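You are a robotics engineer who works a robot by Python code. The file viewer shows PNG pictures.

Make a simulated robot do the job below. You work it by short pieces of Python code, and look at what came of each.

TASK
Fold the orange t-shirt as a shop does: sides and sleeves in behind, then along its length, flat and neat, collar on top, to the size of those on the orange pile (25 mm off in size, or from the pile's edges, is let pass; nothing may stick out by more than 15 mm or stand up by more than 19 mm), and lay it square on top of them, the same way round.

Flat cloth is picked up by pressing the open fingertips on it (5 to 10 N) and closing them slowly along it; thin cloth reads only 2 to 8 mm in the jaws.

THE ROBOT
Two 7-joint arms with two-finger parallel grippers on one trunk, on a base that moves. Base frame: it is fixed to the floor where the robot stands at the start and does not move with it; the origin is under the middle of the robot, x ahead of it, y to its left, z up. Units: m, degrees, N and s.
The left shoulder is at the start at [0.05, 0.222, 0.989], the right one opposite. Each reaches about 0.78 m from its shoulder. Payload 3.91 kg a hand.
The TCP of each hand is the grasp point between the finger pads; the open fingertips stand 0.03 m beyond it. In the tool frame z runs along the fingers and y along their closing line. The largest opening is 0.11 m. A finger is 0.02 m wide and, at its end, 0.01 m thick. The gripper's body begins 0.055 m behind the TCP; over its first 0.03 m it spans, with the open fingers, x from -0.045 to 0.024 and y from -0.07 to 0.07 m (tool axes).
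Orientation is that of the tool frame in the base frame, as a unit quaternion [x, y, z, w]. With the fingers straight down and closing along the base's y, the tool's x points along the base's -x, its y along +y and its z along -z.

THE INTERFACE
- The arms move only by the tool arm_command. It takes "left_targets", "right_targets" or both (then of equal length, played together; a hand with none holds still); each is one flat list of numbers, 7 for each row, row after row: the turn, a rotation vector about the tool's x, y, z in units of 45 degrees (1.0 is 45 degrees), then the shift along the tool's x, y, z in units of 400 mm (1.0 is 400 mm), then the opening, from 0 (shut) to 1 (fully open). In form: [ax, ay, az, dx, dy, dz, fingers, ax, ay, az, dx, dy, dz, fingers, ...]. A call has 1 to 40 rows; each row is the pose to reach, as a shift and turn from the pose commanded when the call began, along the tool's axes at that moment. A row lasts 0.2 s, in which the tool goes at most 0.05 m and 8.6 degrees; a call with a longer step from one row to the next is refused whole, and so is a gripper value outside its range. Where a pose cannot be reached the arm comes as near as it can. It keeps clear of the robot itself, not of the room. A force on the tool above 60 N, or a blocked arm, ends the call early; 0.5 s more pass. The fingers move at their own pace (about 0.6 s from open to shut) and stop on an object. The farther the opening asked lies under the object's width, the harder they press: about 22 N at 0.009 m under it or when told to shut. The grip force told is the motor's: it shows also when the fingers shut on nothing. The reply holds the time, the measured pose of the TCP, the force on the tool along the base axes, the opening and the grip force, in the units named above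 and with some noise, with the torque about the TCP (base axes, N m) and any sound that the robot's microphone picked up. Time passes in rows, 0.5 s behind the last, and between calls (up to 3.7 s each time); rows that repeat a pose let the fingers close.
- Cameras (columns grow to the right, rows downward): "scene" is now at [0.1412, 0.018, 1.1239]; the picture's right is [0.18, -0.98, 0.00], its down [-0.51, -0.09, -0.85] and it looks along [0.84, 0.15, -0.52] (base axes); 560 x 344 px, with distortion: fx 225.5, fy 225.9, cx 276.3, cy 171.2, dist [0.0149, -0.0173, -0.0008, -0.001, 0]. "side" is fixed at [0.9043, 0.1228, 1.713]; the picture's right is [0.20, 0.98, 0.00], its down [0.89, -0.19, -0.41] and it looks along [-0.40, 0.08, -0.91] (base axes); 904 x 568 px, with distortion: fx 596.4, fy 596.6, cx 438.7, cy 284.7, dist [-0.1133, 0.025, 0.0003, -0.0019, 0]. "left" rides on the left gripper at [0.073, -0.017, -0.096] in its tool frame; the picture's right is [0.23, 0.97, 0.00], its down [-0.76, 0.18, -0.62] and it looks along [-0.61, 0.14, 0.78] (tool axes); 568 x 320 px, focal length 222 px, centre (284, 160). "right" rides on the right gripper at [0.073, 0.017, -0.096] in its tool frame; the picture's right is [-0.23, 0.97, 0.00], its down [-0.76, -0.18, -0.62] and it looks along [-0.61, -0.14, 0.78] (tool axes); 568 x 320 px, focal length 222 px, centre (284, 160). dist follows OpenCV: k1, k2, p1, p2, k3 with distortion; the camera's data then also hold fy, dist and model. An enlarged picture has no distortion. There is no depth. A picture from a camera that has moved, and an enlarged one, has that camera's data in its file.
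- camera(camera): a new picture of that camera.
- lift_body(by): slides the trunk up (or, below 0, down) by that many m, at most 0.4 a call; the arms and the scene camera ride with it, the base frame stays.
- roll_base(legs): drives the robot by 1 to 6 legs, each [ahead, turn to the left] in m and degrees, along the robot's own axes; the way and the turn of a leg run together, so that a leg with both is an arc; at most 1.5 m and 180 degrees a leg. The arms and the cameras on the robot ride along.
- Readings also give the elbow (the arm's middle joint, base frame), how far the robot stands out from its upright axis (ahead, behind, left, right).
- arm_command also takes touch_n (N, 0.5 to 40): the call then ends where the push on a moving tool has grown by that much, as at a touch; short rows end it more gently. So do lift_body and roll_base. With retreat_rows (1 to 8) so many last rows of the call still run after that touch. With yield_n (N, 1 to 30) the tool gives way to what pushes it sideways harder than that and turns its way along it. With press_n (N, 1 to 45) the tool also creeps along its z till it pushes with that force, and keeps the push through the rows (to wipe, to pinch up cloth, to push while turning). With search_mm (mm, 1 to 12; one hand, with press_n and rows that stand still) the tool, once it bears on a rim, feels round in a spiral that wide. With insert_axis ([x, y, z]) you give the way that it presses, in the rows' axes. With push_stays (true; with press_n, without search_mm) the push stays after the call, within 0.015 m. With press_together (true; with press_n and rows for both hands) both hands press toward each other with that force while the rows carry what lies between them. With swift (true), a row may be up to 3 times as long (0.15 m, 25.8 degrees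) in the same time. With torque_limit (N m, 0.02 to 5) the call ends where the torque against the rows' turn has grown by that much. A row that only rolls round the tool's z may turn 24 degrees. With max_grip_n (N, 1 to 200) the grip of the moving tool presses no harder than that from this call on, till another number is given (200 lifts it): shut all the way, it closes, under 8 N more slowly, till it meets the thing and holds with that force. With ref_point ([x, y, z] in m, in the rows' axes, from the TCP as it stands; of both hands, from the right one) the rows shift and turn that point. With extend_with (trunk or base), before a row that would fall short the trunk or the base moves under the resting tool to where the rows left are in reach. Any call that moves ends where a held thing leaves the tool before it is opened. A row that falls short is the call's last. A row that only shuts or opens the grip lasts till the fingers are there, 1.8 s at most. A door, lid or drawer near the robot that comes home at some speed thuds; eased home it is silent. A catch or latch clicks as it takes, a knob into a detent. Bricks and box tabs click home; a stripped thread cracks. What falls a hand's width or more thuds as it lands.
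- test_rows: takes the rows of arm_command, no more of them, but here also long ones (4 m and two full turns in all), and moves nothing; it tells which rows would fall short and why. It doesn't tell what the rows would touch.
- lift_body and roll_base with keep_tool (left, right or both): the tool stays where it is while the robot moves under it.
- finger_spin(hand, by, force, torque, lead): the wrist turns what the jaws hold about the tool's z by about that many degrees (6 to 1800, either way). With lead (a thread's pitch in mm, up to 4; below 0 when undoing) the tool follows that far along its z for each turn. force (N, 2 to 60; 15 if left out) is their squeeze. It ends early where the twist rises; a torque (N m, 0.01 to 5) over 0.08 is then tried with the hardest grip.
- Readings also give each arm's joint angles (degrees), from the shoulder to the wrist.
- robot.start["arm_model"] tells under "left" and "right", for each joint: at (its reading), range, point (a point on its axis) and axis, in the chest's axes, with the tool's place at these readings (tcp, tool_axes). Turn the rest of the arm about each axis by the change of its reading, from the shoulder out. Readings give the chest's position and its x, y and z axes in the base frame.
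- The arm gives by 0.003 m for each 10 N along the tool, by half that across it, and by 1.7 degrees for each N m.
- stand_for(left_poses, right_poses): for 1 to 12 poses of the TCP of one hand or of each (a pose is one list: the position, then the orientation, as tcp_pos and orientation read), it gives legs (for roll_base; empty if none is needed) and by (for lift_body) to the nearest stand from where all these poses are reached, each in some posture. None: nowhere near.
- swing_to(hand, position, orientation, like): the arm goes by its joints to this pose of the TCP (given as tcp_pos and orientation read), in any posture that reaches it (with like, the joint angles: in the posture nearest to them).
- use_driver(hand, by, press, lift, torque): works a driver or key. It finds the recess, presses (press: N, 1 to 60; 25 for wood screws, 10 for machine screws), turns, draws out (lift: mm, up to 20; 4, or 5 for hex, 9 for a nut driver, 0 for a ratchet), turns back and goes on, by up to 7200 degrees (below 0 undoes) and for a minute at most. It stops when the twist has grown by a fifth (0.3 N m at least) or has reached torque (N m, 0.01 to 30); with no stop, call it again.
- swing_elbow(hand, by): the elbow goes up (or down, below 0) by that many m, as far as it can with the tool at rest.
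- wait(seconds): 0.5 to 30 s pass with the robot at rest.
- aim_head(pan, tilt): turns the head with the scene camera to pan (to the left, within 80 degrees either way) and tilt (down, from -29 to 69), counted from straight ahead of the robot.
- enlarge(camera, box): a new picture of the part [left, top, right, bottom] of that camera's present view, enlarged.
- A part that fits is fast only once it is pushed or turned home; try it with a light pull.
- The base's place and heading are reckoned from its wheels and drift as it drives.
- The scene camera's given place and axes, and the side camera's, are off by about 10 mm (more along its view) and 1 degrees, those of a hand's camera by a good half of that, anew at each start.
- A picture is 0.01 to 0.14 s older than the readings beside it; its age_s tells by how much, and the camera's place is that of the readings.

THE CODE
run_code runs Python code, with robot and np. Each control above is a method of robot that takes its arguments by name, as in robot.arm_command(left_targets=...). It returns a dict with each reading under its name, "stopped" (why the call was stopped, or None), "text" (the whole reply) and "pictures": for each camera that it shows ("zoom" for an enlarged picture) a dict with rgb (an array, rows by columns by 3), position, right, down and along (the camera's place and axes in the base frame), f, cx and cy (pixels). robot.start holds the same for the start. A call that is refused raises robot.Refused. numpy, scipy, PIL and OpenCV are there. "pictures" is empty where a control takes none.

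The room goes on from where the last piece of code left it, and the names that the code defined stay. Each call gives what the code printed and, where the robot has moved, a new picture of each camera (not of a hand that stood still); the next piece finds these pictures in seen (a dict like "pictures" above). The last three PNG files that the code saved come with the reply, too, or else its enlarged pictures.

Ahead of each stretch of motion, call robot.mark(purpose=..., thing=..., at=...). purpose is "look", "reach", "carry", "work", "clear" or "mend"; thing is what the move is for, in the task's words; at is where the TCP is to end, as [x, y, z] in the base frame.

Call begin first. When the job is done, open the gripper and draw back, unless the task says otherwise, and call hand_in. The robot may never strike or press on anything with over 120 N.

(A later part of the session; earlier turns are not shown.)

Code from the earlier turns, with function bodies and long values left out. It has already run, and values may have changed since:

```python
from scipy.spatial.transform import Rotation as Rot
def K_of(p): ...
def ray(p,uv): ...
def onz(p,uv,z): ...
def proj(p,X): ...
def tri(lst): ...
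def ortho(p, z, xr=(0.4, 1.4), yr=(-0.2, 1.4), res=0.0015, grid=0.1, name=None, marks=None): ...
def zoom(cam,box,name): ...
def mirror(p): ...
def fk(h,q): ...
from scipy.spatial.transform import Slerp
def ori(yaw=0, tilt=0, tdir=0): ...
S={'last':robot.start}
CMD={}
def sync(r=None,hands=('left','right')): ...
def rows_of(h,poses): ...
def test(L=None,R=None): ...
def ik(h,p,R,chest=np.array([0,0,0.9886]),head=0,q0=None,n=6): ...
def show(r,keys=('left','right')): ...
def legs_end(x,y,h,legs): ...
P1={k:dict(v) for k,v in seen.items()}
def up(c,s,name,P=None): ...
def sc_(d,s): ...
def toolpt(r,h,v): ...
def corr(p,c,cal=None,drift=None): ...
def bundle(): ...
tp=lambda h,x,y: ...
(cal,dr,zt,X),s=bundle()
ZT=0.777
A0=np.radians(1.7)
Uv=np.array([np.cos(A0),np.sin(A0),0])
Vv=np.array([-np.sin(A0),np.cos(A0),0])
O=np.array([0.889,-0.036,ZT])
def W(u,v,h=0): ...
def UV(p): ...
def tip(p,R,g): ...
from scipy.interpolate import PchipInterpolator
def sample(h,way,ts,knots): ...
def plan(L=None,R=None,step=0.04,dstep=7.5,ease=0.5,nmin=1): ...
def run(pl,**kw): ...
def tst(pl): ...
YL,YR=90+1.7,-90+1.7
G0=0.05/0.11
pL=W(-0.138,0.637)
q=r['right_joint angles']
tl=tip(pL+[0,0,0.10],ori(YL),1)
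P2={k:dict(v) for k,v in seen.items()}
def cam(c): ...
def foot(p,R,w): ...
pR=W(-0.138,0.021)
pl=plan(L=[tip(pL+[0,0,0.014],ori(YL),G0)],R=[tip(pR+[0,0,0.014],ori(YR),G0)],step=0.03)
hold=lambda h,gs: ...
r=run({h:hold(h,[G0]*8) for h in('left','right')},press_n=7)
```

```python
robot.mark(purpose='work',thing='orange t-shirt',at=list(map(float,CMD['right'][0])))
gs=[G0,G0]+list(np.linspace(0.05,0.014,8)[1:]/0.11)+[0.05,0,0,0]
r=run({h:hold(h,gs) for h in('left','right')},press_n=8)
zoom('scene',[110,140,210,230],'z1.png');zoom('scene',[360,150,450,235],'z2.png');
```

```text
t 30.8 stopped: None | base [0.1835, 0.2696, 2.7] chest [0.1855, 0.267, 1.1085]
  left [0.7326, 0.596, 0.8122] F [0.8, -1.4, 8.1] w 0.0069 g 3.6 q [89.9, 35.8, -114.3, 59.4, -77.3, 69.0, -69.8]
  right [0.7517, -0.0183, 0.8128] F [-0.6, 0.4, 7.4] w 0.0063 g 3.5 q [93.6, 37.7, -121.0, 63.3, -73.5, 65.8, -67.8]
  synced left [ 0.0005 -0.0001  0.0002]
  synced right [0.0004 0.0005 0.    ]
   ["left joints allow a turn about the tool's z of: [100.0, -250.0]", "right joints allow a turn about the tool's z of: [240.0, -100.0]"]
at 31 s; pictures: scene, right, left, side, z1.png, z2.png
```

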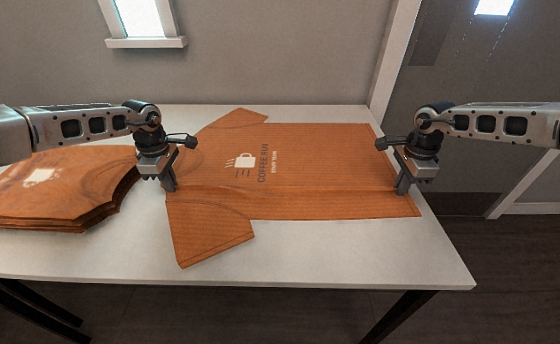

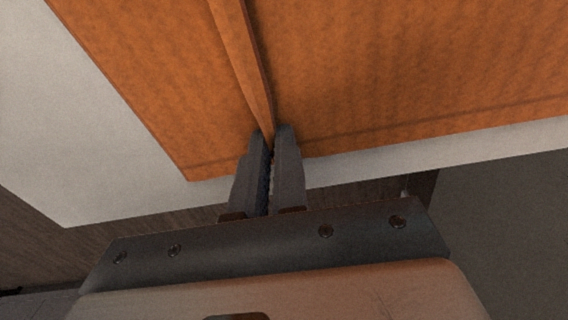

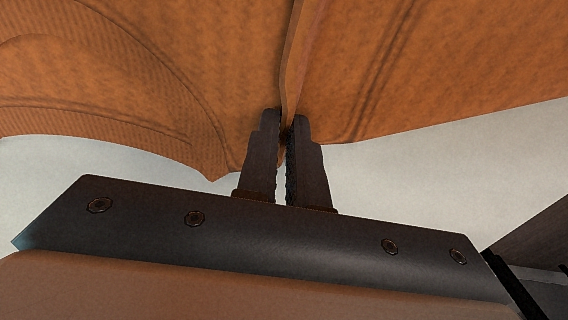

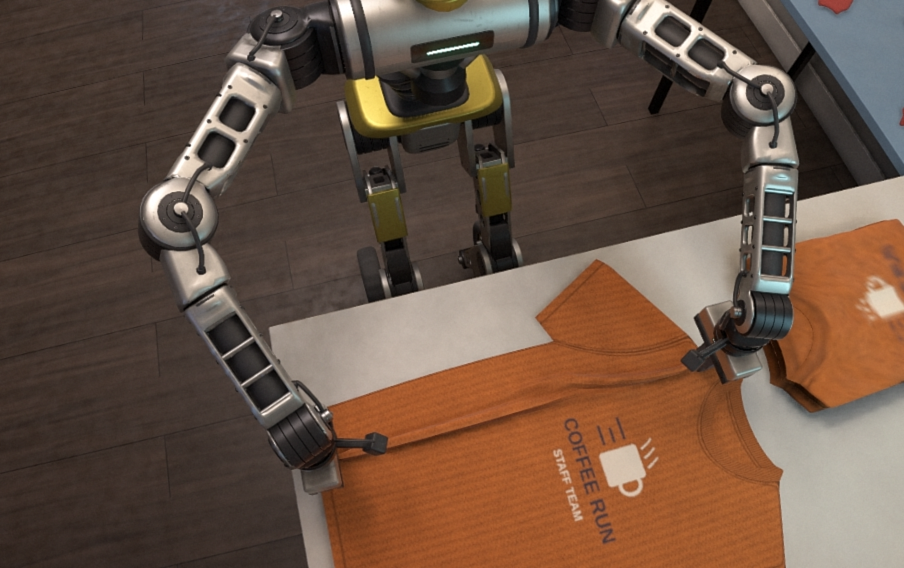

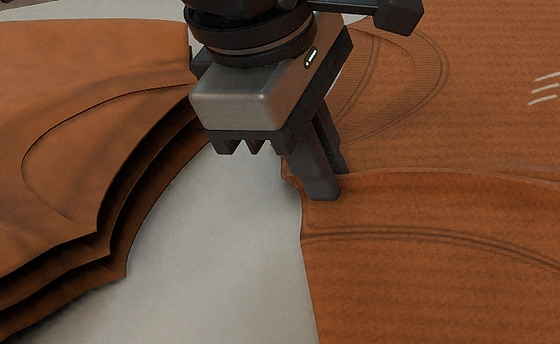

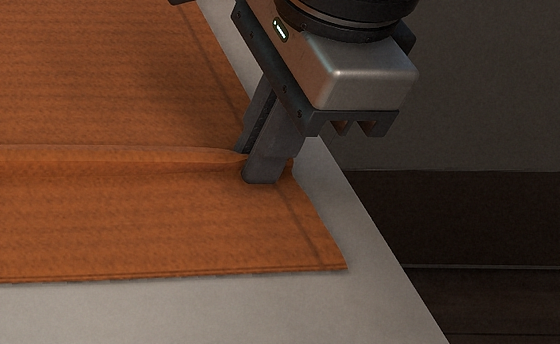

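```python
vL,vR=0.638,0.020
def both(u,h,t=0,g=0,dv=0): return tip(W(u,vL+dv,h),ori(YL,t,1.7),g),tip(W(u,vR-dv,h),ori(YR,t,1.7),g)
def plan2(ws,**k): return plan(L=[w[0] for w in ws],R=[w[1] for w in ws],**k)
for t in (30,45,60):
    pl=plan2([both(-0.145,0.10),both(-0.22,0.33,t*0.5),both(-0.36,0.50,t),both(-0.44,0.54,t)],step=0.04);print(t,len(pl['left']));tst(pl)
robot.mark(purpose='work',thing='orange t-shirt',at=list(map(float,both(-0.44,0.54,45)[1][0])))
r=run(plan2([both(-0.145,0.12)],step=0.025))
```

```text
30 18
left hand would fall short: row 17, 18 (row 17: joint 1, 6 at its end (1 is at the shoulder); short by 0.024 m and 0.0 degrees; another posture of the arm reaches the last pose; with extend_with the robot looks for a place from which the rows are in reach)
right hand would fall short: row 16, 17, 18 (row 16: joint 1, 6 at its end (1 is at the shoulder); short by 0.01 m and 0.0 degrees; another posture of the arm reaches the last pose; with extend_with the robot looks for a place from which the rows are in reach)
45 18
left hand would fall short: row 18 (row 18: joint 1, 6 at its end (1 is at the shoulder); short by 0.008 m and 0.0 degrees; another posture of the arm reaches the last pose; with extend_with the robot looks for a place from which the rows are in reach)
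right hand would fall short: row 18 (row 18: joint 1, 6 at its end (1 is at the shoulder); short by 0.022 m and 0.0 degrees; another posture of the arm reaches the last pose; with extend_with the robot looks for a place from which the rows are in reach)
60 18
every row is in reach
t 32.4 stopped: None | base [0.1835, 0.2696, 2.7] chest [0.1867, 0.2669, 1.1085]
  left [0.7251, 0.5979, 0.9236] F [0.2, -1.8, -0.3] w 0.0036 g 22.6 q [102.1, 40.3, -111.4, 66.6, -76.1, 81.8, -67.5]
  right [0.7431, -0.0205, 0.9217] F [0.8, 1.2, -1.4] w 0.0036 g 22.3 q [106.2, 42.2, -118.2, 70.4, -72.5, 78.6, -65.4]
   ["left joints allow a turn about the tool's z of: [100.0, -240.0]", "right joints allow a turn about the tool's z of: [240.0, -100.0]"]
at 32 s; pictures: scene, right, left, side
```

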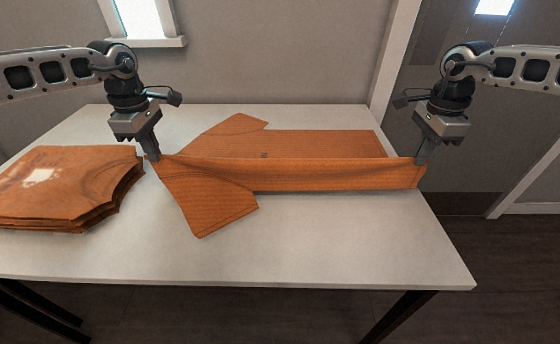

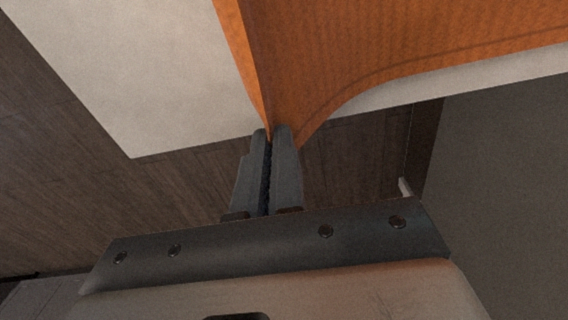

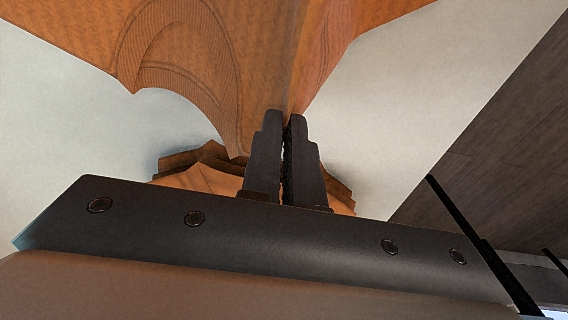

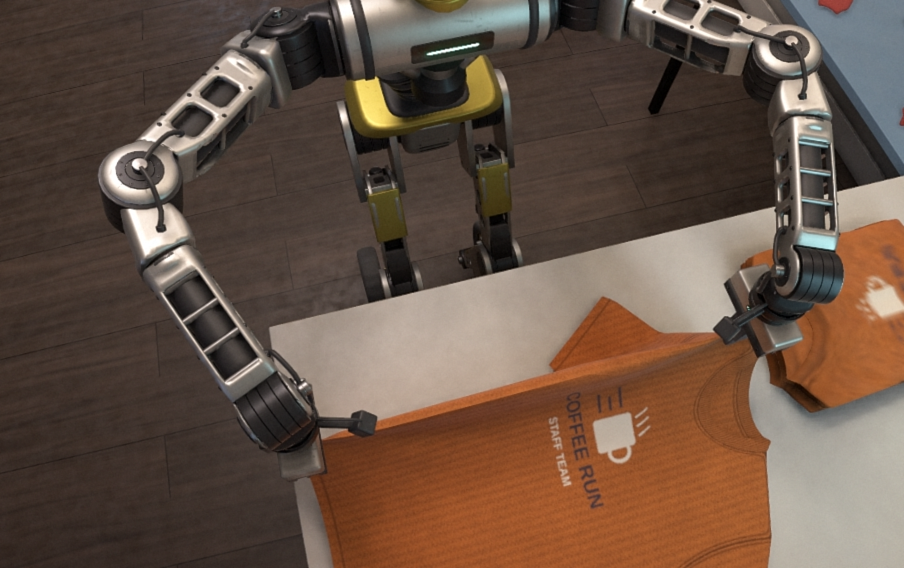

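```python
pl=plan2([both(-0.20,0.33,25),both(-0.33,0.49,52),both(-0.425,0.525,60)],step=0.03);print(len(pl['left']));tst(pl)
r=run(pl)
```

```text
20
every row is in reach
t 37.6 stopped: None | base [0.1835, 0.2696, 2.7] chest [0.1868, 0.2669, 1.1087]
  left [0.4211, 0.5878, 1.3151] F [1.4, -5.6, 0.9] w 0.0036 g 22.2 q [155.1, 75.4, -69.7, 122.4, -73.9, 109.8, -40.5]
  right [0.4393, -0.0293, 1.3124] F [0.0, 1.6, 0.2] w 0.0036 g 21.8 q [155.9, 74.7, -68.3, 123.5, -72.8, 112.6, -37.0]
   ["left joints allow a turn about the tool's z of: [130.0, -210.0]", "right joints allow a turn about the tool's z of: [210.0, -130.0]"]
at 38 s; pictures: scene, right, left, side
```

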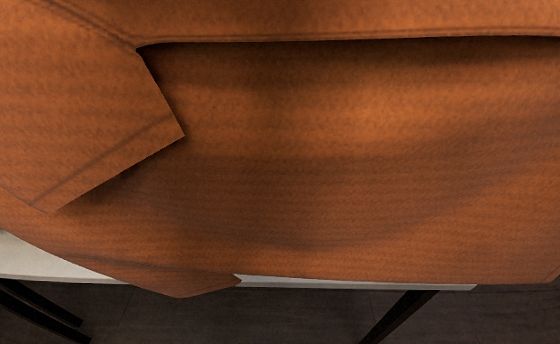

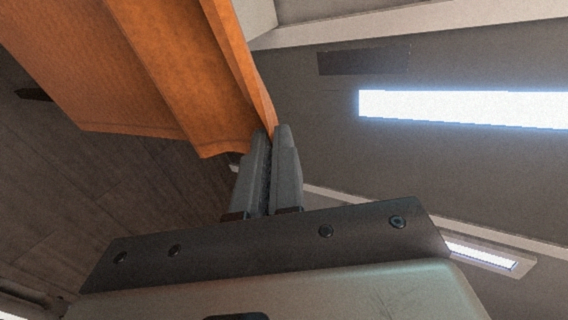

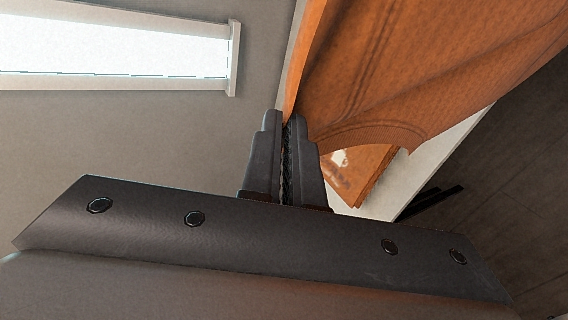

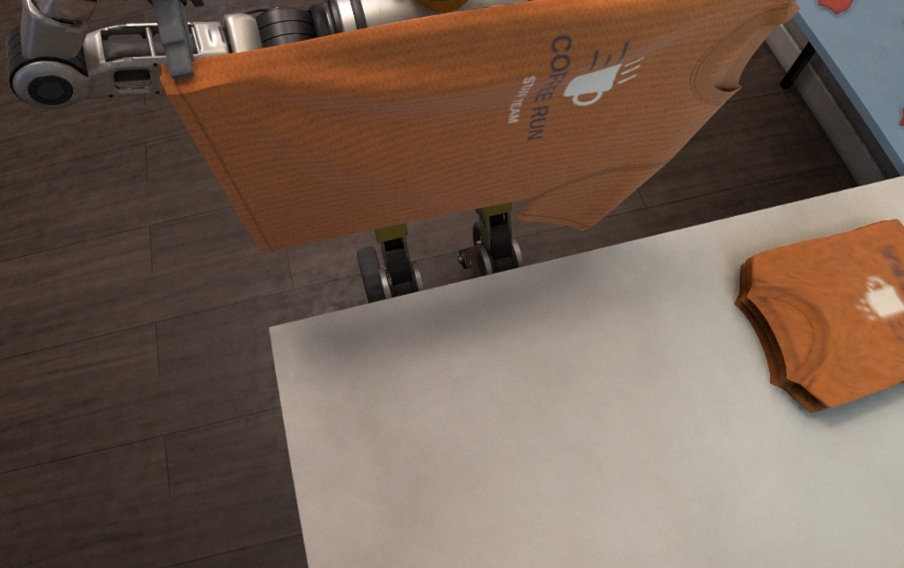

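```python
def mirror2(p,c,head):
    n=np.array([-np.sin(np.radians(head)),np.cos(np.radians(head)),0]);M=np.eye(3)-2*np.outer(n,n);q=dict(p)
    q['position']=np.array(c)+M@(np.array(p['position'])-c)
    for k in('right','down','along'): q[k]=M@np.array(p[k])
    return q
sdc=corr(P2['side'],'side');m=mirror2(sdc,np.array([0.1865,0.267,0]),2.7)
for k,(a,b) in {'plate':((372,135),(492,112)),'box':((409,152),(454,143)),'thigh top':((381,191),(491,167)),'thigh low':((391,237),(496,212)),'led':((415,54),(477,45))}.items():
    Xp,e=tri([(sdc,a),(m,b)]);print(k,Xp-[0.1865,0.267,0],e)
pl=plan2([both(-0.435,0.31,35)],step=0.03);tst(pl)
robot.mark(purpose='work',thing='orange t-shirt',at=list(map(float,both(0.108,0.012)[1][0])))
r=run(pl)
```

```text
plate [-0.0018 -0.1182  0.8038] [np.float64(0.0028), np.float64(0.0028)]
box [-0.0189 -0.0487  0.7095] [np.float64(0.001), np.float64(0.001)]
thigh top [ 0.0225 -0.1198  0.6493] [np.float64(0.0012), np.float64(0.0012)]
thigh low [ 0.0833 -0.1171  0.5573] [np.float64(0.0001), np.float64(0.0001)]
led [ 0.0826 -0.0422  1.0751] [np.float64(0.0022), np.float64(0.0022)]
left hand would fall short: row 7, 8 (row 7: joint 4 at its end (1 is at the shoulder); short by 0.019 m and 2.0 degrees; the last pose is in reach with the trunk moved by -0.05 m; with extend_with the robot looks for a place from which the rows are in reach)
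right hand would fall short: row 6, 7, 8 (row 6: joint 4 at its end (1 is at the shoulder); short by 0.01 m and 1.0 degrees; the last pose is in reach with the trunk moved by -0.05 m; with extend_with the robot looks for a place from which the rows are in reach)
t 42.1 stopped: None | base [0.1835, 0.2696, 2.7] chest [0.1866, 0.267, 1.1086]
  left [0.4195, 0.588, 1.1496] F [-0.3, -4.5, 0.6] w 0.0036 g 21.6 q [140.9, 93.3, -73.6, 143.5, -67.1, 106.1, -37.6]
  right [0.4377, -0.0295, 1.1571] F [-0.5, 1.4, -0.2] w 0.0036 g 22.1 q [143.1, 92.1, -71.3, 144.2, -64.9, 108.7, -32.9]
  synced left [ 0.0014 -0.0003  0.038 ]
  synced right [ 0.0013 -0.0001  0.0455]
   ['right hand out of reach, approached as far as the arm can: row 6 (row 6: joint 4 at its end (1 is at the shoulder); short by 0.01 m and 1.0 degrees)', "left joints allow a turn about the tool's z of: [130.0, -210.0]", "right joints allow a turn about the tool's z of: [200.0, -140.0]"]
at 42 s; pictures: scene, right, left, side
```

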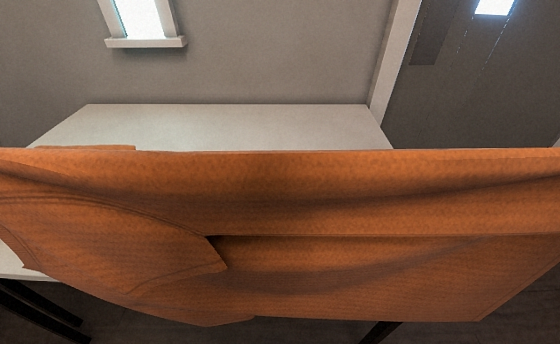

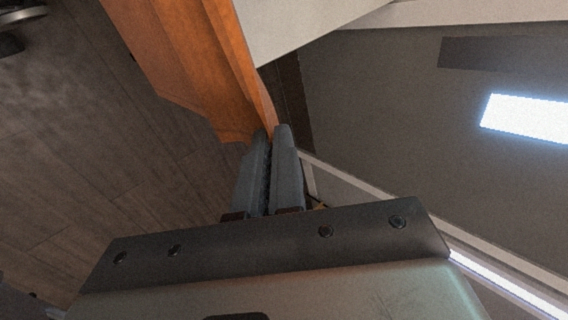

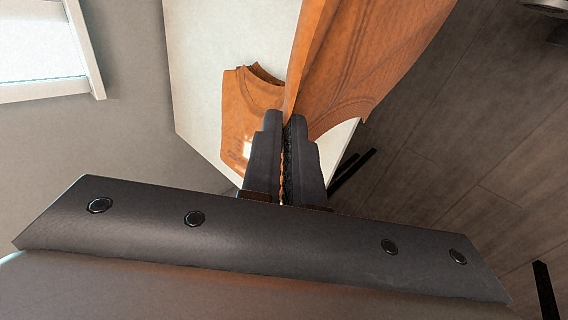

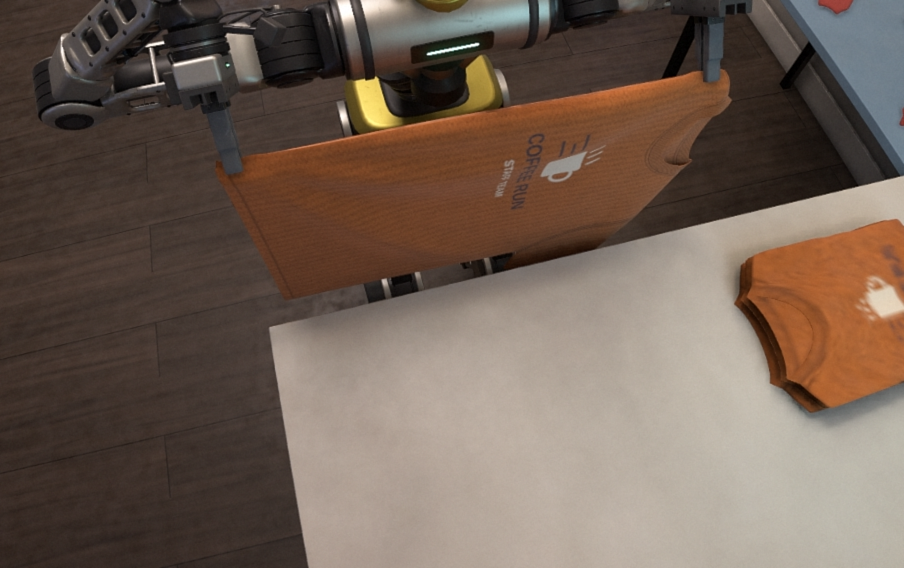

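```python
def go(pl,**kw):
    t=test(pl.get('left'),pl.get('right'))
    if 'every row is in reach' not in t: print('NOT RUN:',t);return None
    return run(pl,**kw)
r=robot.lift_body(by=-0.045);show(r)
r=robot.roll_base(legs=[[0.205,0]]);show(r);sync(r)
for h in('left','right'): print(h,UV(toolpt(r,h,[0,0,0.03])))
pl=plan2([both(-0.07,0.17,20),both(0.105,0.014,0)],step=0.025);tst(pl)
```

```text
t 43.7 stopped: None | base [0.1835, 0.2696, 2.7] chest [0.1865, 0.2669, 1.0615]
  left [0.4195, 0.5877, 1.1057] F [0.4, -3.4, -0.3] w 0.0036 g 22.4 q [135.5, 92.8, -68.0, 143.0, -66.9, 106.1, -37.5]
  right [0.4377, -0.0287, 1.1136] F [-0.9, 2.0, -0.3] w 0.0036 g 22.2 q [146.5, 91.3, -74.3, 143.6, -64.7, 109.0, -32.6]
t 45.6 stopped: None | base [0.3955, 0.2776, 2.8] chest [0.3953, 0.278, 1.0617]
  left [0.6279, 0.5996, 1.1051] F [-0.9, -4.0, -0.5] w 0.0036 g 22.0 q [135.6, 93.0, -68.1, 143.1, -66.9, 106.1, -37.7]
  right [0.6466, -0.0179, 1.1128] F [-0.7, 0.6, -1.1] w 0.0036 g 22.3 q [146.3, 91.3, -74.3, 143.5, -64.6, 109.1, -32.6]
left [-0.223   0.6431  0.305 ]
right [-0.2223  0.0251  0.313 ]
every row is in reach
at 46 s; pictures: scene, right, left, side
```

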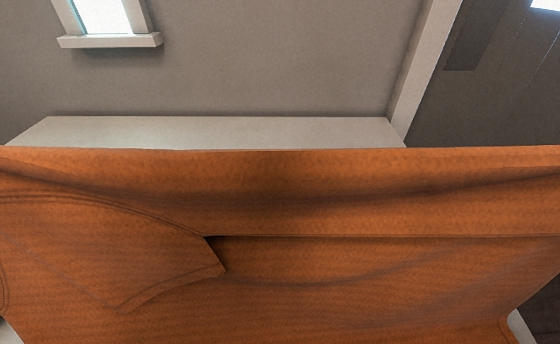

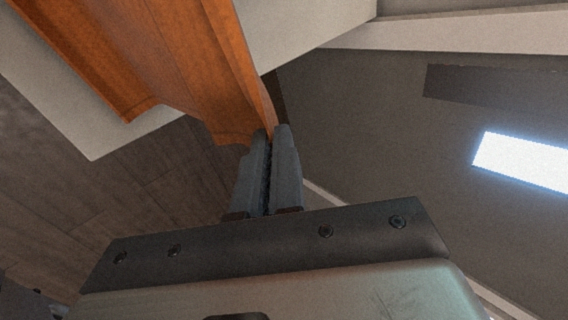

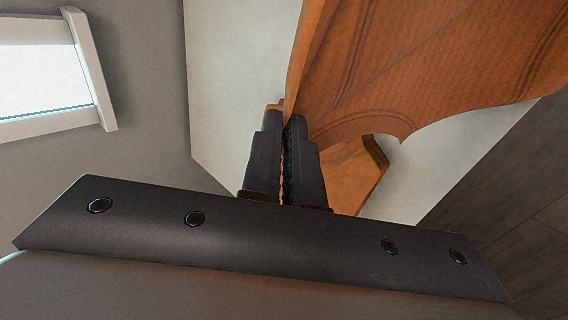

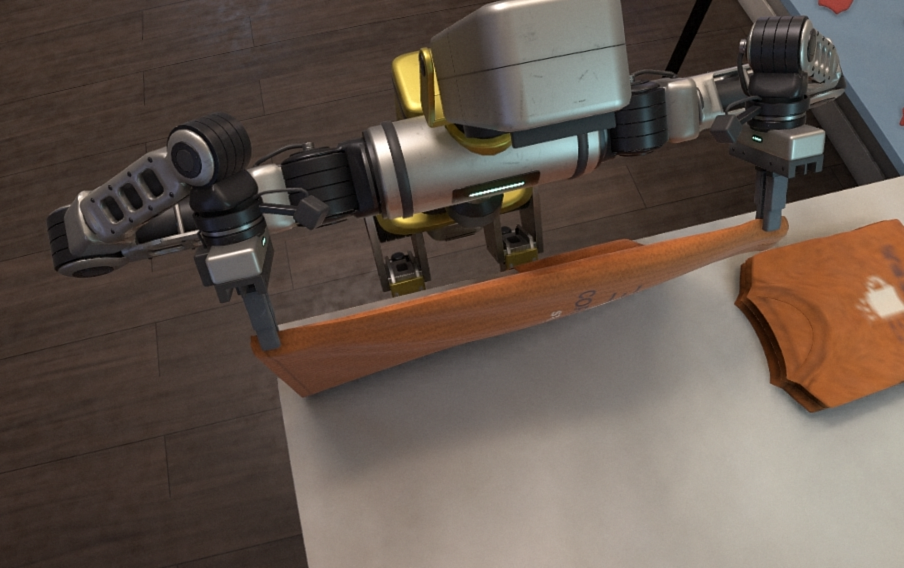

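```python
pl=plan2([both(-0.07,0.17,20),both(0.085,0.03,0)],step=0.022);r=go(pl)
ortho(cam('side'),ZT+0.004,xr=(0.4,1.15),yr=(-0.15,0.85),res=0.001,name='o1.png');ortho(cam('scene'),ZT+0.004,xr=(0.4,1.15),yr=(-0.15,0.85),res=0.001,name='o2.png');
```

```text
t 51.5 stopped: None | base [0.3938, 0.2787, 2.9] chest [0.3957, 0.2781, 1.0621]
  left [0.955, 0.6045, 0.8368] F [-0.3, -1.2, 0.0] w 0.0036 g 21.8 q [90.0, 36.7, -97.9, 58.1, -85.7, 83.3, -70.0]
  right [0.9739, -0.0128, 0.8369] F [0.6, 1.0, -0.6] w 0.0036 g 22.2 q [94.6, 40.0, -106.8, 61.7, -80.0, 79.3, -69.0]
   ["left joints allow a turn about the tool's z of: [100.0, -240.0]", "right joints allow a turn about the tool's z of: [240.0, -100.0]"]
at 52 s; pictures: scene, right, left, side, o1.png, o2.png
```

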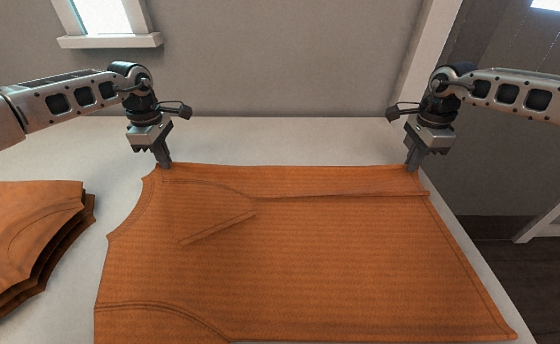

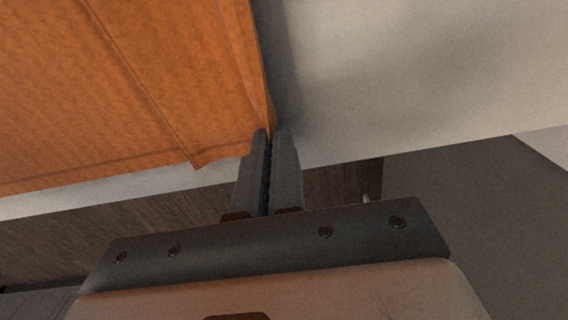

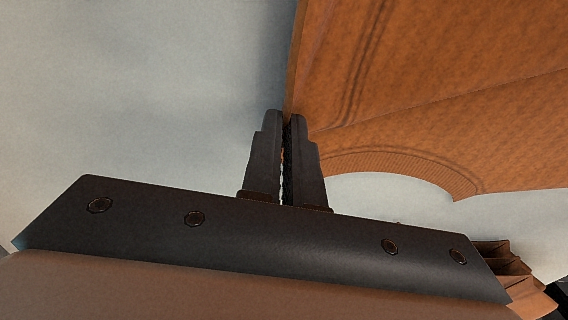

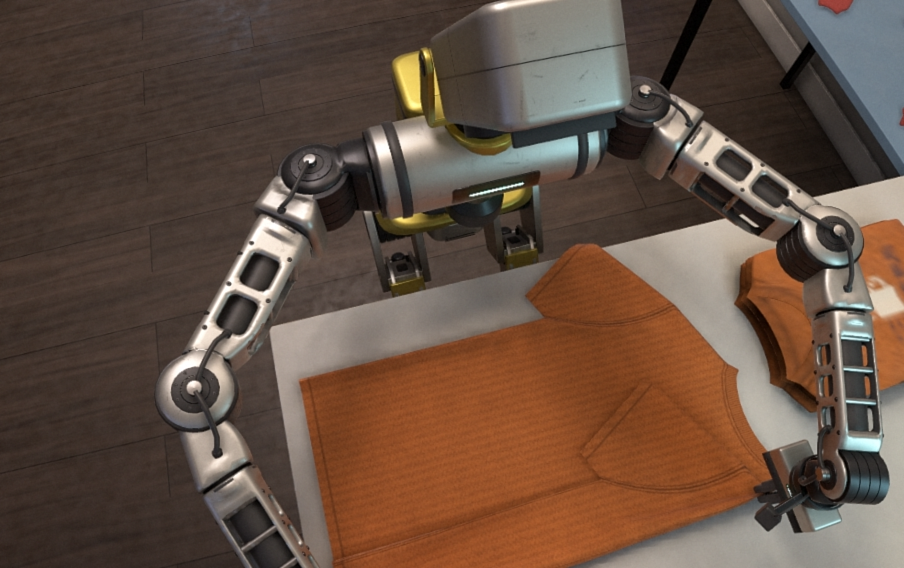

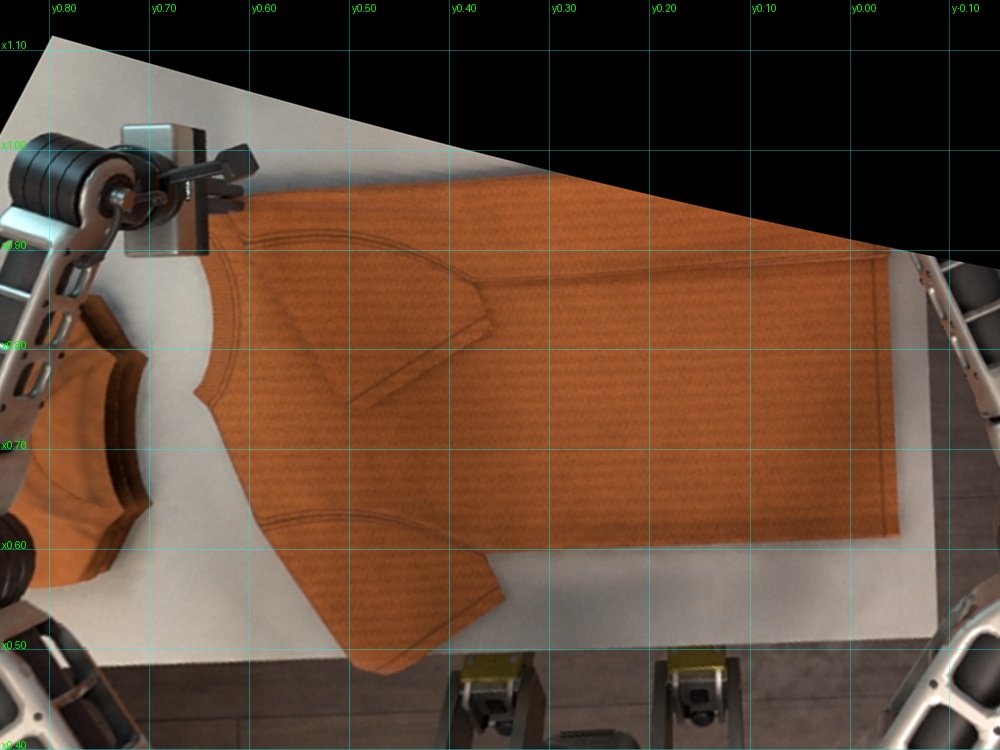

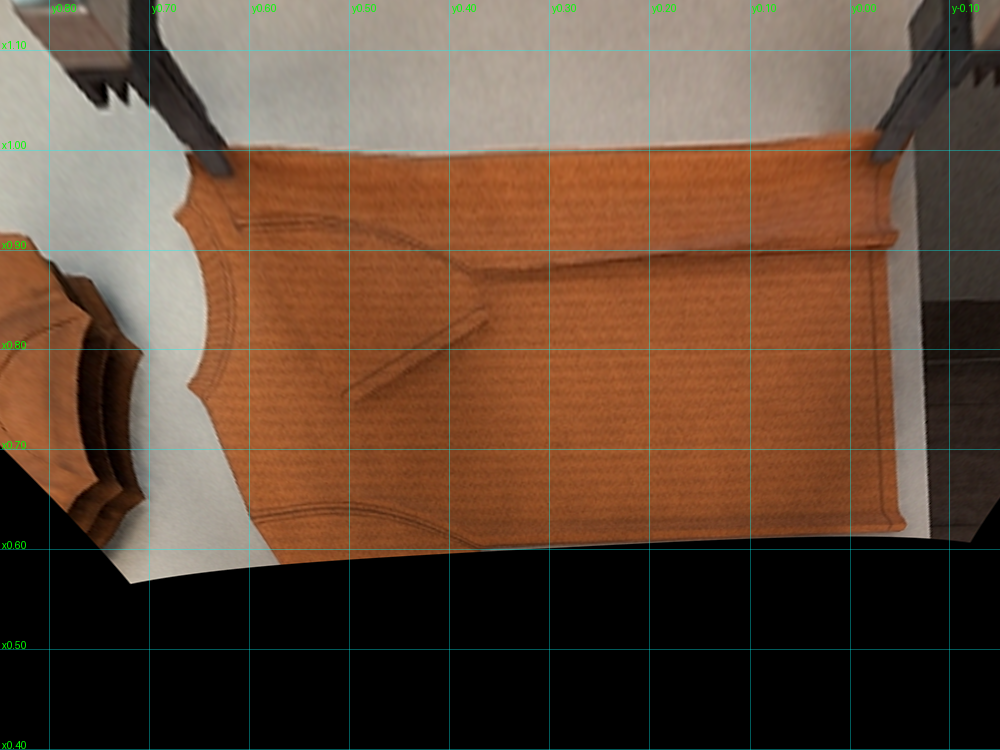

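```python
vL,vR=0.639,0.021
r=go(plan2([both(0.120,0.014,0)],step=0.012))
robot.mark(purpose='clear',thing='orange t-shirt',at=list(map(float,both(0.15,0.08,12)[1][0])))
g=0.03/0.11
seq=[both(0.124,0.015,1,g),both(0.131,0.016,3,g),both(0.138,0.017,5,g),both(0.146,0.019,7,g),both(0.153,0.026,9,g),both(0.157,0.045,11,g),both(0.15,0.075,12,g)]
r=go({'left':[s[0] for s in seq],'right':[s[1] for s in seq]})
zoom('scene',[110,120,260,215],'z1.png');zoom('scene',[330,120,480,215],'z2.png');
```

```text
t 53.3 stopped: None | base [0.3937, 0.2787, 2.9] chest [0.3956, 0.2781, 1.0621]
  left [0.9907, 0.6065, 0.8214] F [-0.4, -1.7, 0.6] w 0.0036 g 22.3 q [87.0, 26.0, -97.1, 37.1, -84.8, 82.8, -80.1]
  right [1.0084, -0.0109, 0.822] F [-1.0, 0.7, 0.0] w 0.0036 g 22.0 q [90.5, 30.9, -105.5, 43.9, -78.4, 79.6, -77.2]
   ["left joints allow a turn about the tool's z of: [90.0, -250.0]", "right joints allow a turn about the tool's z of: [250.0, -90.0]"]
t 55.3 stopped: None | base [0.3938, 0.2787, 2.9] chest [0.3956, 0.2781, 1.0621]
  left [1.0137, 0.6079, 0.8814] F [0.5, -1.0, 0.7] w 0.0297 g 0.0 q [93.1, 32.0, -96.1, 49.0, -88.6, 76.9, -74.0]
  right [1.0325, -0.0103, 0.8824] F [0.1, 0.4, -1.2] w 0.0307 g 0.0 q [97.0, 35.9, -104.4, 53.6, -83.1, 73.7, -71.8]
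   ["left joints allow a turn about the tool's z of: [90.0, -240.0]", "right joints allow a turn about the tool's z of: [240.0, -100.0]"]
at 55 s; pictures: scene, right, left, side, z1.png, z2.png
```

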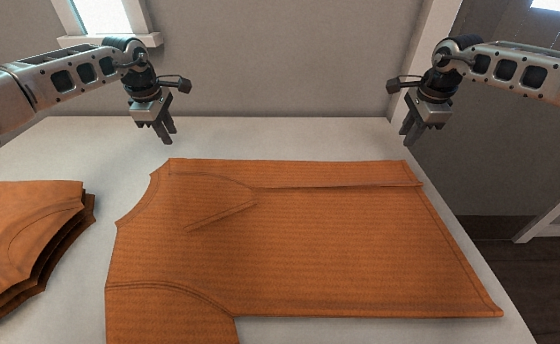

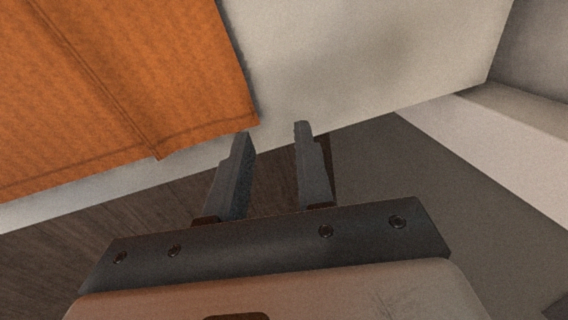

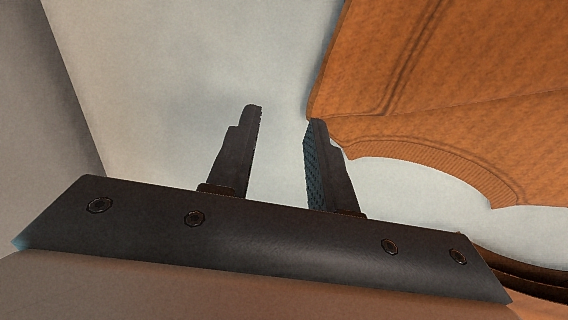

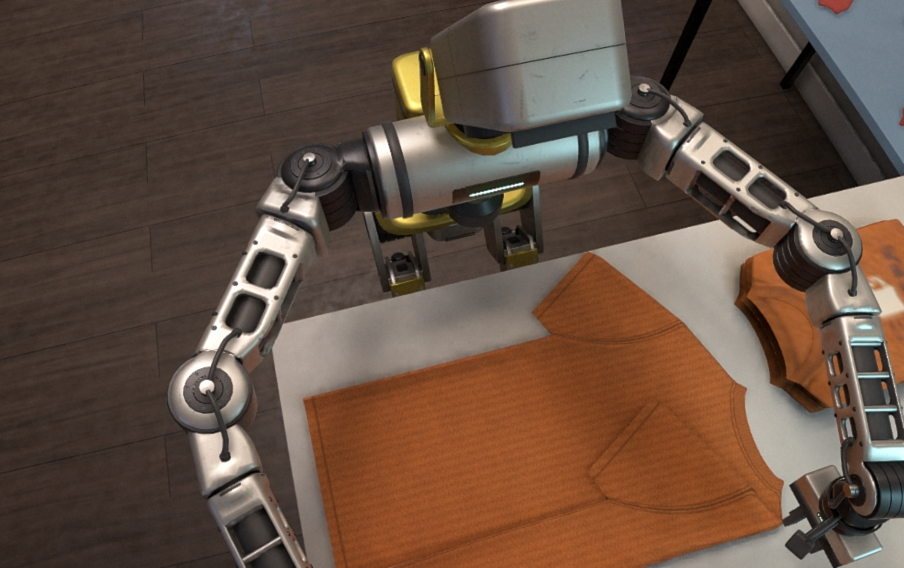

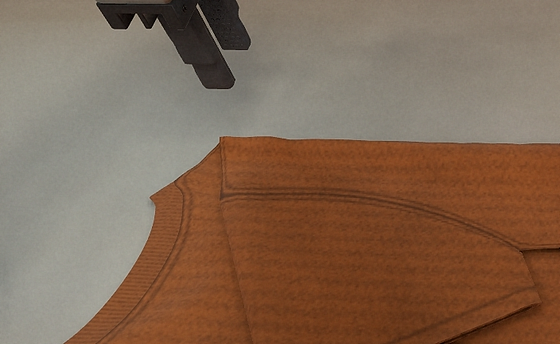

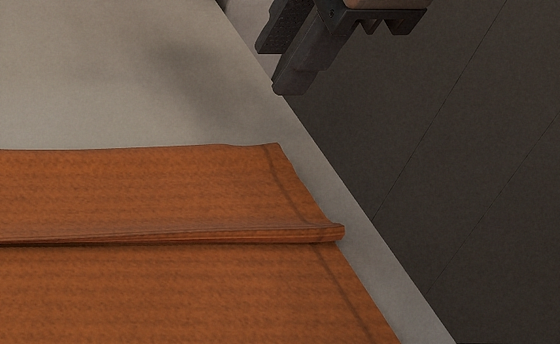

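```python
def orthoUV(p,h,ur=(-0.45,0.25),vr=(-0.1,0.8),res=0.001,grid=0.05,name=None,marks=None):
    q=dict(p);Rz=Rot.from_euler('z',-A0).as_matrix()
    q['position']=Rz@(np.array(p['position'])-O)
    for k in('right','down','along'): q[k]=Rz@np.array(p[k])
    q['cx']=p['cx']-0.5;q['cy']=p['cy']-0.5
    return ortho(q,h,xr=ur,yr=vr,res=res,grid=grid,name=name,marks=marks)
orthoUV(cam('side'),0.006,name='o1.png',res=0.0008);orthoUV(cam('scene'),0.006,name='o2.png',res=0.0008)
zoom('scene',[400,250,540,340],'z1.png');
```

```text
at 55 s; pictures: o1.png, o2.png, z1.png
```

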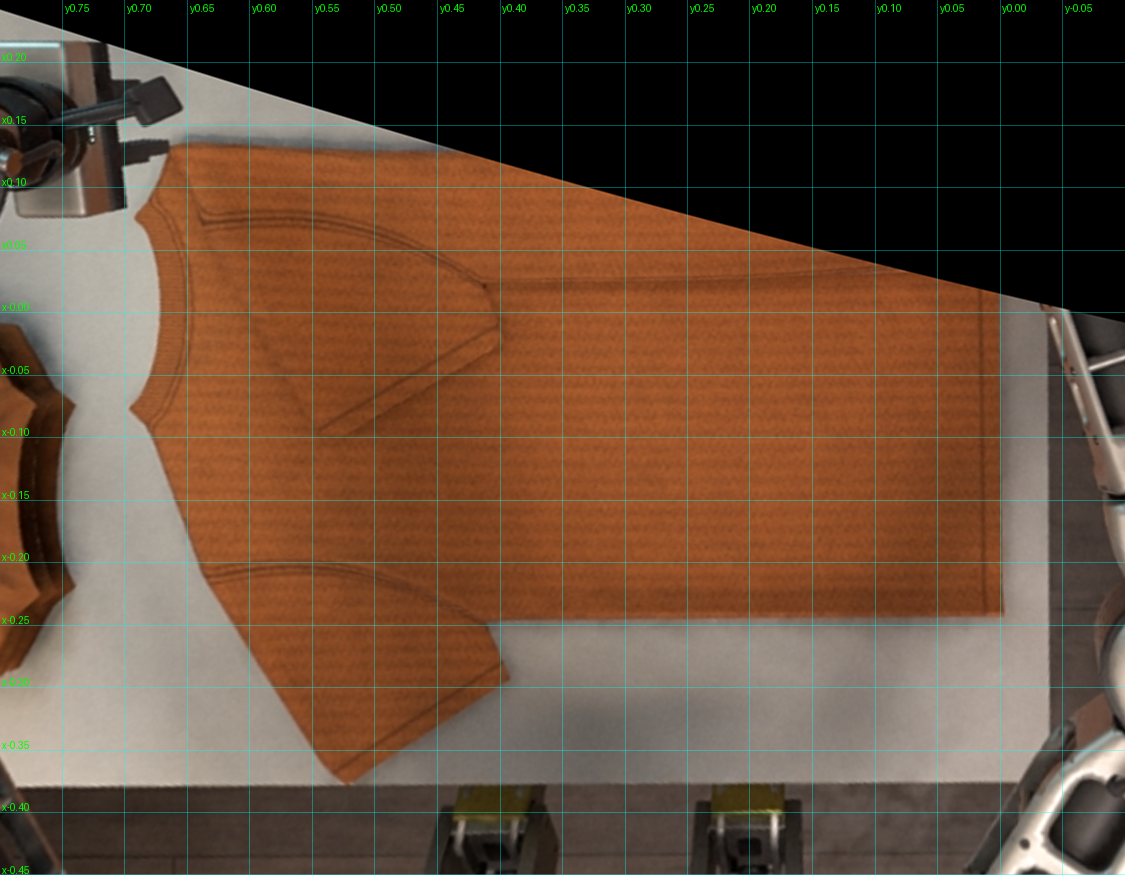

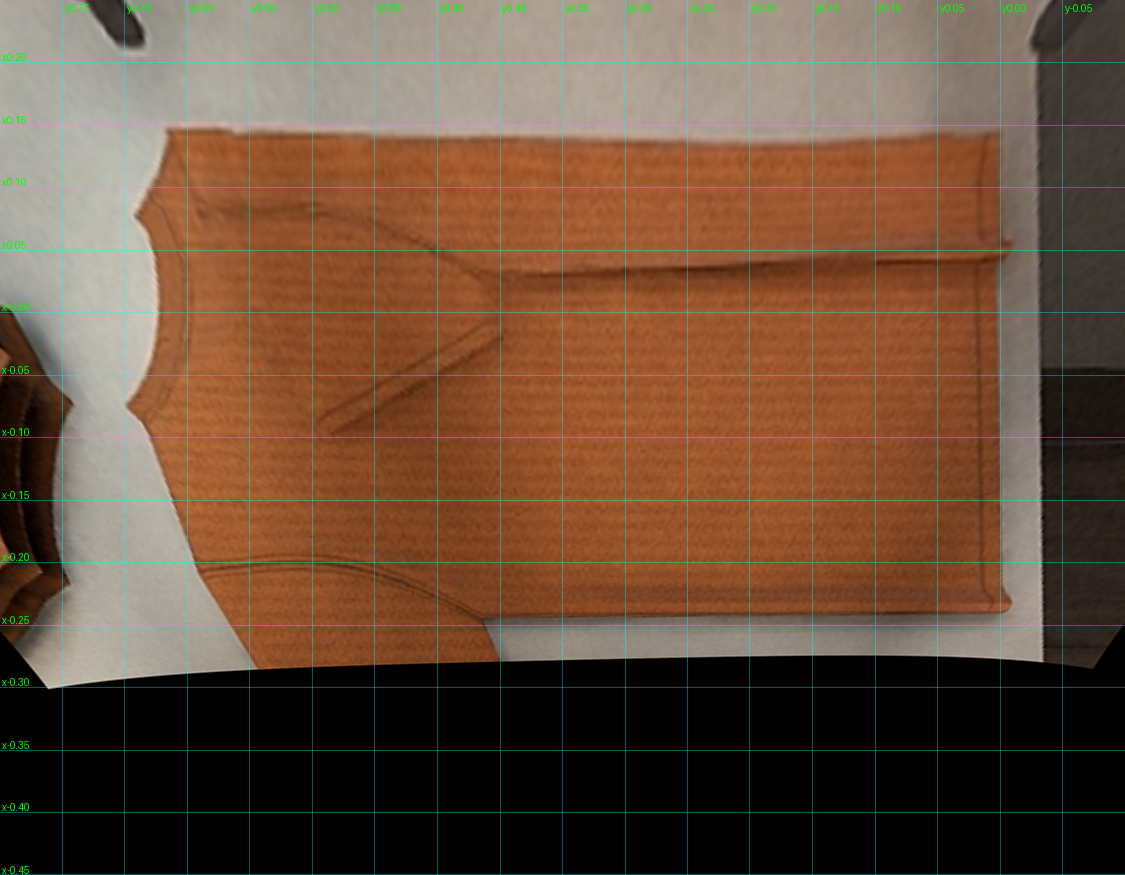

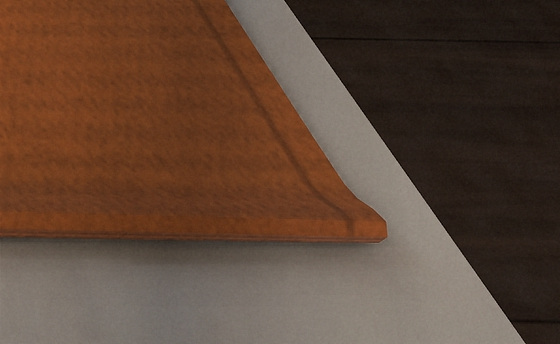

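```python
print('pile UV',{k:UV(X[k]).round(3).tolist() for k in X if k[:2] in('p_','b_','T_')})
print('base UV',UV(S['last']['chest position']))
def PL(u,v,h,t=0,g=0): return tip(W(u,v,h),ori(YL,t,1.7),g)
def PR(u,v,h,t=0,g=0): return tip(W(u,v,h),ori(YR,t,1.7),g)
for ub,zc in((-0.62,1.06),(-0.65,1.06),(-0.65,1.0)):
    ch=W(ub,0.325);ch[2]=zc;print(ub,zc)
    q=[140,70,-90,125,-70,90,-40]
    for a in [PL(-0.345,.518,.005),PL(-0.39,.518,.09),PL(-0.42,.518,.17),PL(-0.29,.518,.19,-10),PL(-0.11,.518,.02,-25)]:
        e,q=ik('left',a[0],a[1],ch,2.9,q0=q,n=1);wr=fk('left',q)[2];print('  ',round(e,3),q.round(0),np.linalg.norm(wr[5]-wr[1]).round(3))
print('leg',UV(onz(corr(P1['scene'],'scene'),[(1232/3,871/3),(1315/3,872/3)],0.70)[0]),UV(onz(corr(P1['right'],'right'),[(676/3,62/3)],0.0)[0]),UV(onz(corr(P1['left'],'left'),[(1178/3,146/3)],0.0)[0]),UV(onz(corr(P1['left'],'left'),[(1196/3,200/3)],0.0)[0]))
```

```text
pile UV {'T_fl': [0.392, 1.236, -0.0], 'T_fr': [0.39, -0.036, -0.0], 'T_nl': [-0.38, 1.239, -0.0], 'T_nr': [-0.378, -0.039, -0.0], 'b_cf': [-0.074, 0.742, 0.005], 'b_cn': [-0.22, 0.743, 0.005], 'p_cf': [-0.069, 0.749, 0.043], 'p_cn': [-0.216, 0.743, 0.045], 'p_ff': [-0.005, 1.104, 0.053], 'p_fn': [-0.279, 1.097, 0.053], 'p_sf': [-0.007, 0.787, 0.056], 'p_sn': [-0.279, 0.787, 0.054]}
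base UV [-0.4839  0.3286  0.2851]
-0.62 1.06
   0.0 [  88.   59. -103.  140. -102.   82.   -9.] 0.239
   0.188 [ 117.   56. -111.  142.  -71.   83.  -10.] 0.229
   0.209 [ 168.   41. -142.  142.  -37.   71.  -31.] 0.229
   0.006 [ 149.   38. -137.  116.  -43.   78.  -41.] 0.346
   0.242 [ 102.   24. -124.   66.  -57.   78.  -58.] 0.514
-0.65 1.06
   0.023 [  88.   56. -101.  133.  -99.   82.  -14.] 0.273
   0.048 [ 96.  60. -89. 142. -81.  92.  -9.] 0.229
   0.068 [101.  58. -71. 142. -60. 103.  -3.] 0.229
   0.004 [103.  47. -82. 108. -66. 108. -25.] 0.376
   0.023 [ 83.  -0. -80.   8. -98. 108. -83.] 0.587
-0.65 1.0
   0.012 [ 97.  57. -97. 134. -88.  87. -14.] 0.264
   0.0 [107.  60. -84. 141. -69.  96.  -8.] 0.234
   0.0 [123.  58. -80. 137. -50. 102.  -6.] 0.251
   0.003 [117.  45. -90. 102. -57. 110. -28.] 0.4
   0.007 [  91.   -0. -107.    8.  -70.  113.  -83.] 0.587
leg [-0.3606  0.0512 -0.077 ] [-0.355   0.0111 -0.777 ] [-0.3537  1.1978 -0.777 ] [-0.2808  1.2774 -0.777 ]
at 55 s; pictures: none, as the robot has not moved
```

```python
robot.mark(purpose='reach',thing='orange t-shirt',at=list(map(float,W(-0.345,0.518,0.035))))
r=robot.roll_base(legs=[[-0.235,0]]);show(r);sync(r)
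G1=0.04/0.11
r=go(plan(L=[PL(-0.345,0.518,0.045,0,G1)],R=[PR(-0.236,0.021,0.045,0,G1)],step=0.04))
def footUV(u,v,w,along='u'): return [(u+a,v+b) if along=='u' else (u+b,v+a) for a in(-w/2,w/2) for b in(-.01,.01)]
orthoUV(cam('left'),0.004,ur=(-0.42,-0.2),vr=(0.38,0.66),res=0.0004,name='o1.png',marks=footUV(-0.345,0.518,0.04))
orthoUV(cam('right'),0.006,ur=(-0.32,-0.1),vr=(-0.06,0.16),res=0.0004,name='o2.png',marks=footUV(-0.236,0.021,0.04));
```

```text
t 57.3 stopped: None | base [0.1535, 0.2679, 2.7] chest [0.1551, 0.2658, 1.0621]
  left [0.7731, 0.5965, 0.8816] F [-0.3, -1.9, 1.5] w 0.0297 g 0.0 q [93.1, 31.9, -96.1, 48.8, -88.6, 76.9, -74.1]
  right [0.7924, -0.0217, 0.882] F [-0.1, -0.1, -0.1] w 0.0307 g 0.0 q [97.0, 35.9, -104.4, 53.5, -83.1, 73.7, -71.9]
t 60.1 stopped: None | base [0.1494, 0.2654, 2.9] chest [0.1546, 0.2658, 1.0618]
  left [0.5291, 0.4721, 0.8519] F [0.5, 0.4, 1.3] w 0.0396 g 0.0 q [94.9, 51.0, -99.8, 117.7, -90.0, 83.5, -24.6]
  right [0.6516, -0.0217, 0.8519] F [0.0, 0.9, 0.8] w 0.0396 g 0.2 q [99.6, 54.8, -107.3, 90.2, -84.5, 80.7, -54.8]
   ["left joints allow a turn about the tool's z of: [140.0, -190.0]", "right joints allow a turn about the tool's z of: [230.0, -110.0]"]
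at 60 s; pictures: scene, right, left, side, o1.png, o2.png
```

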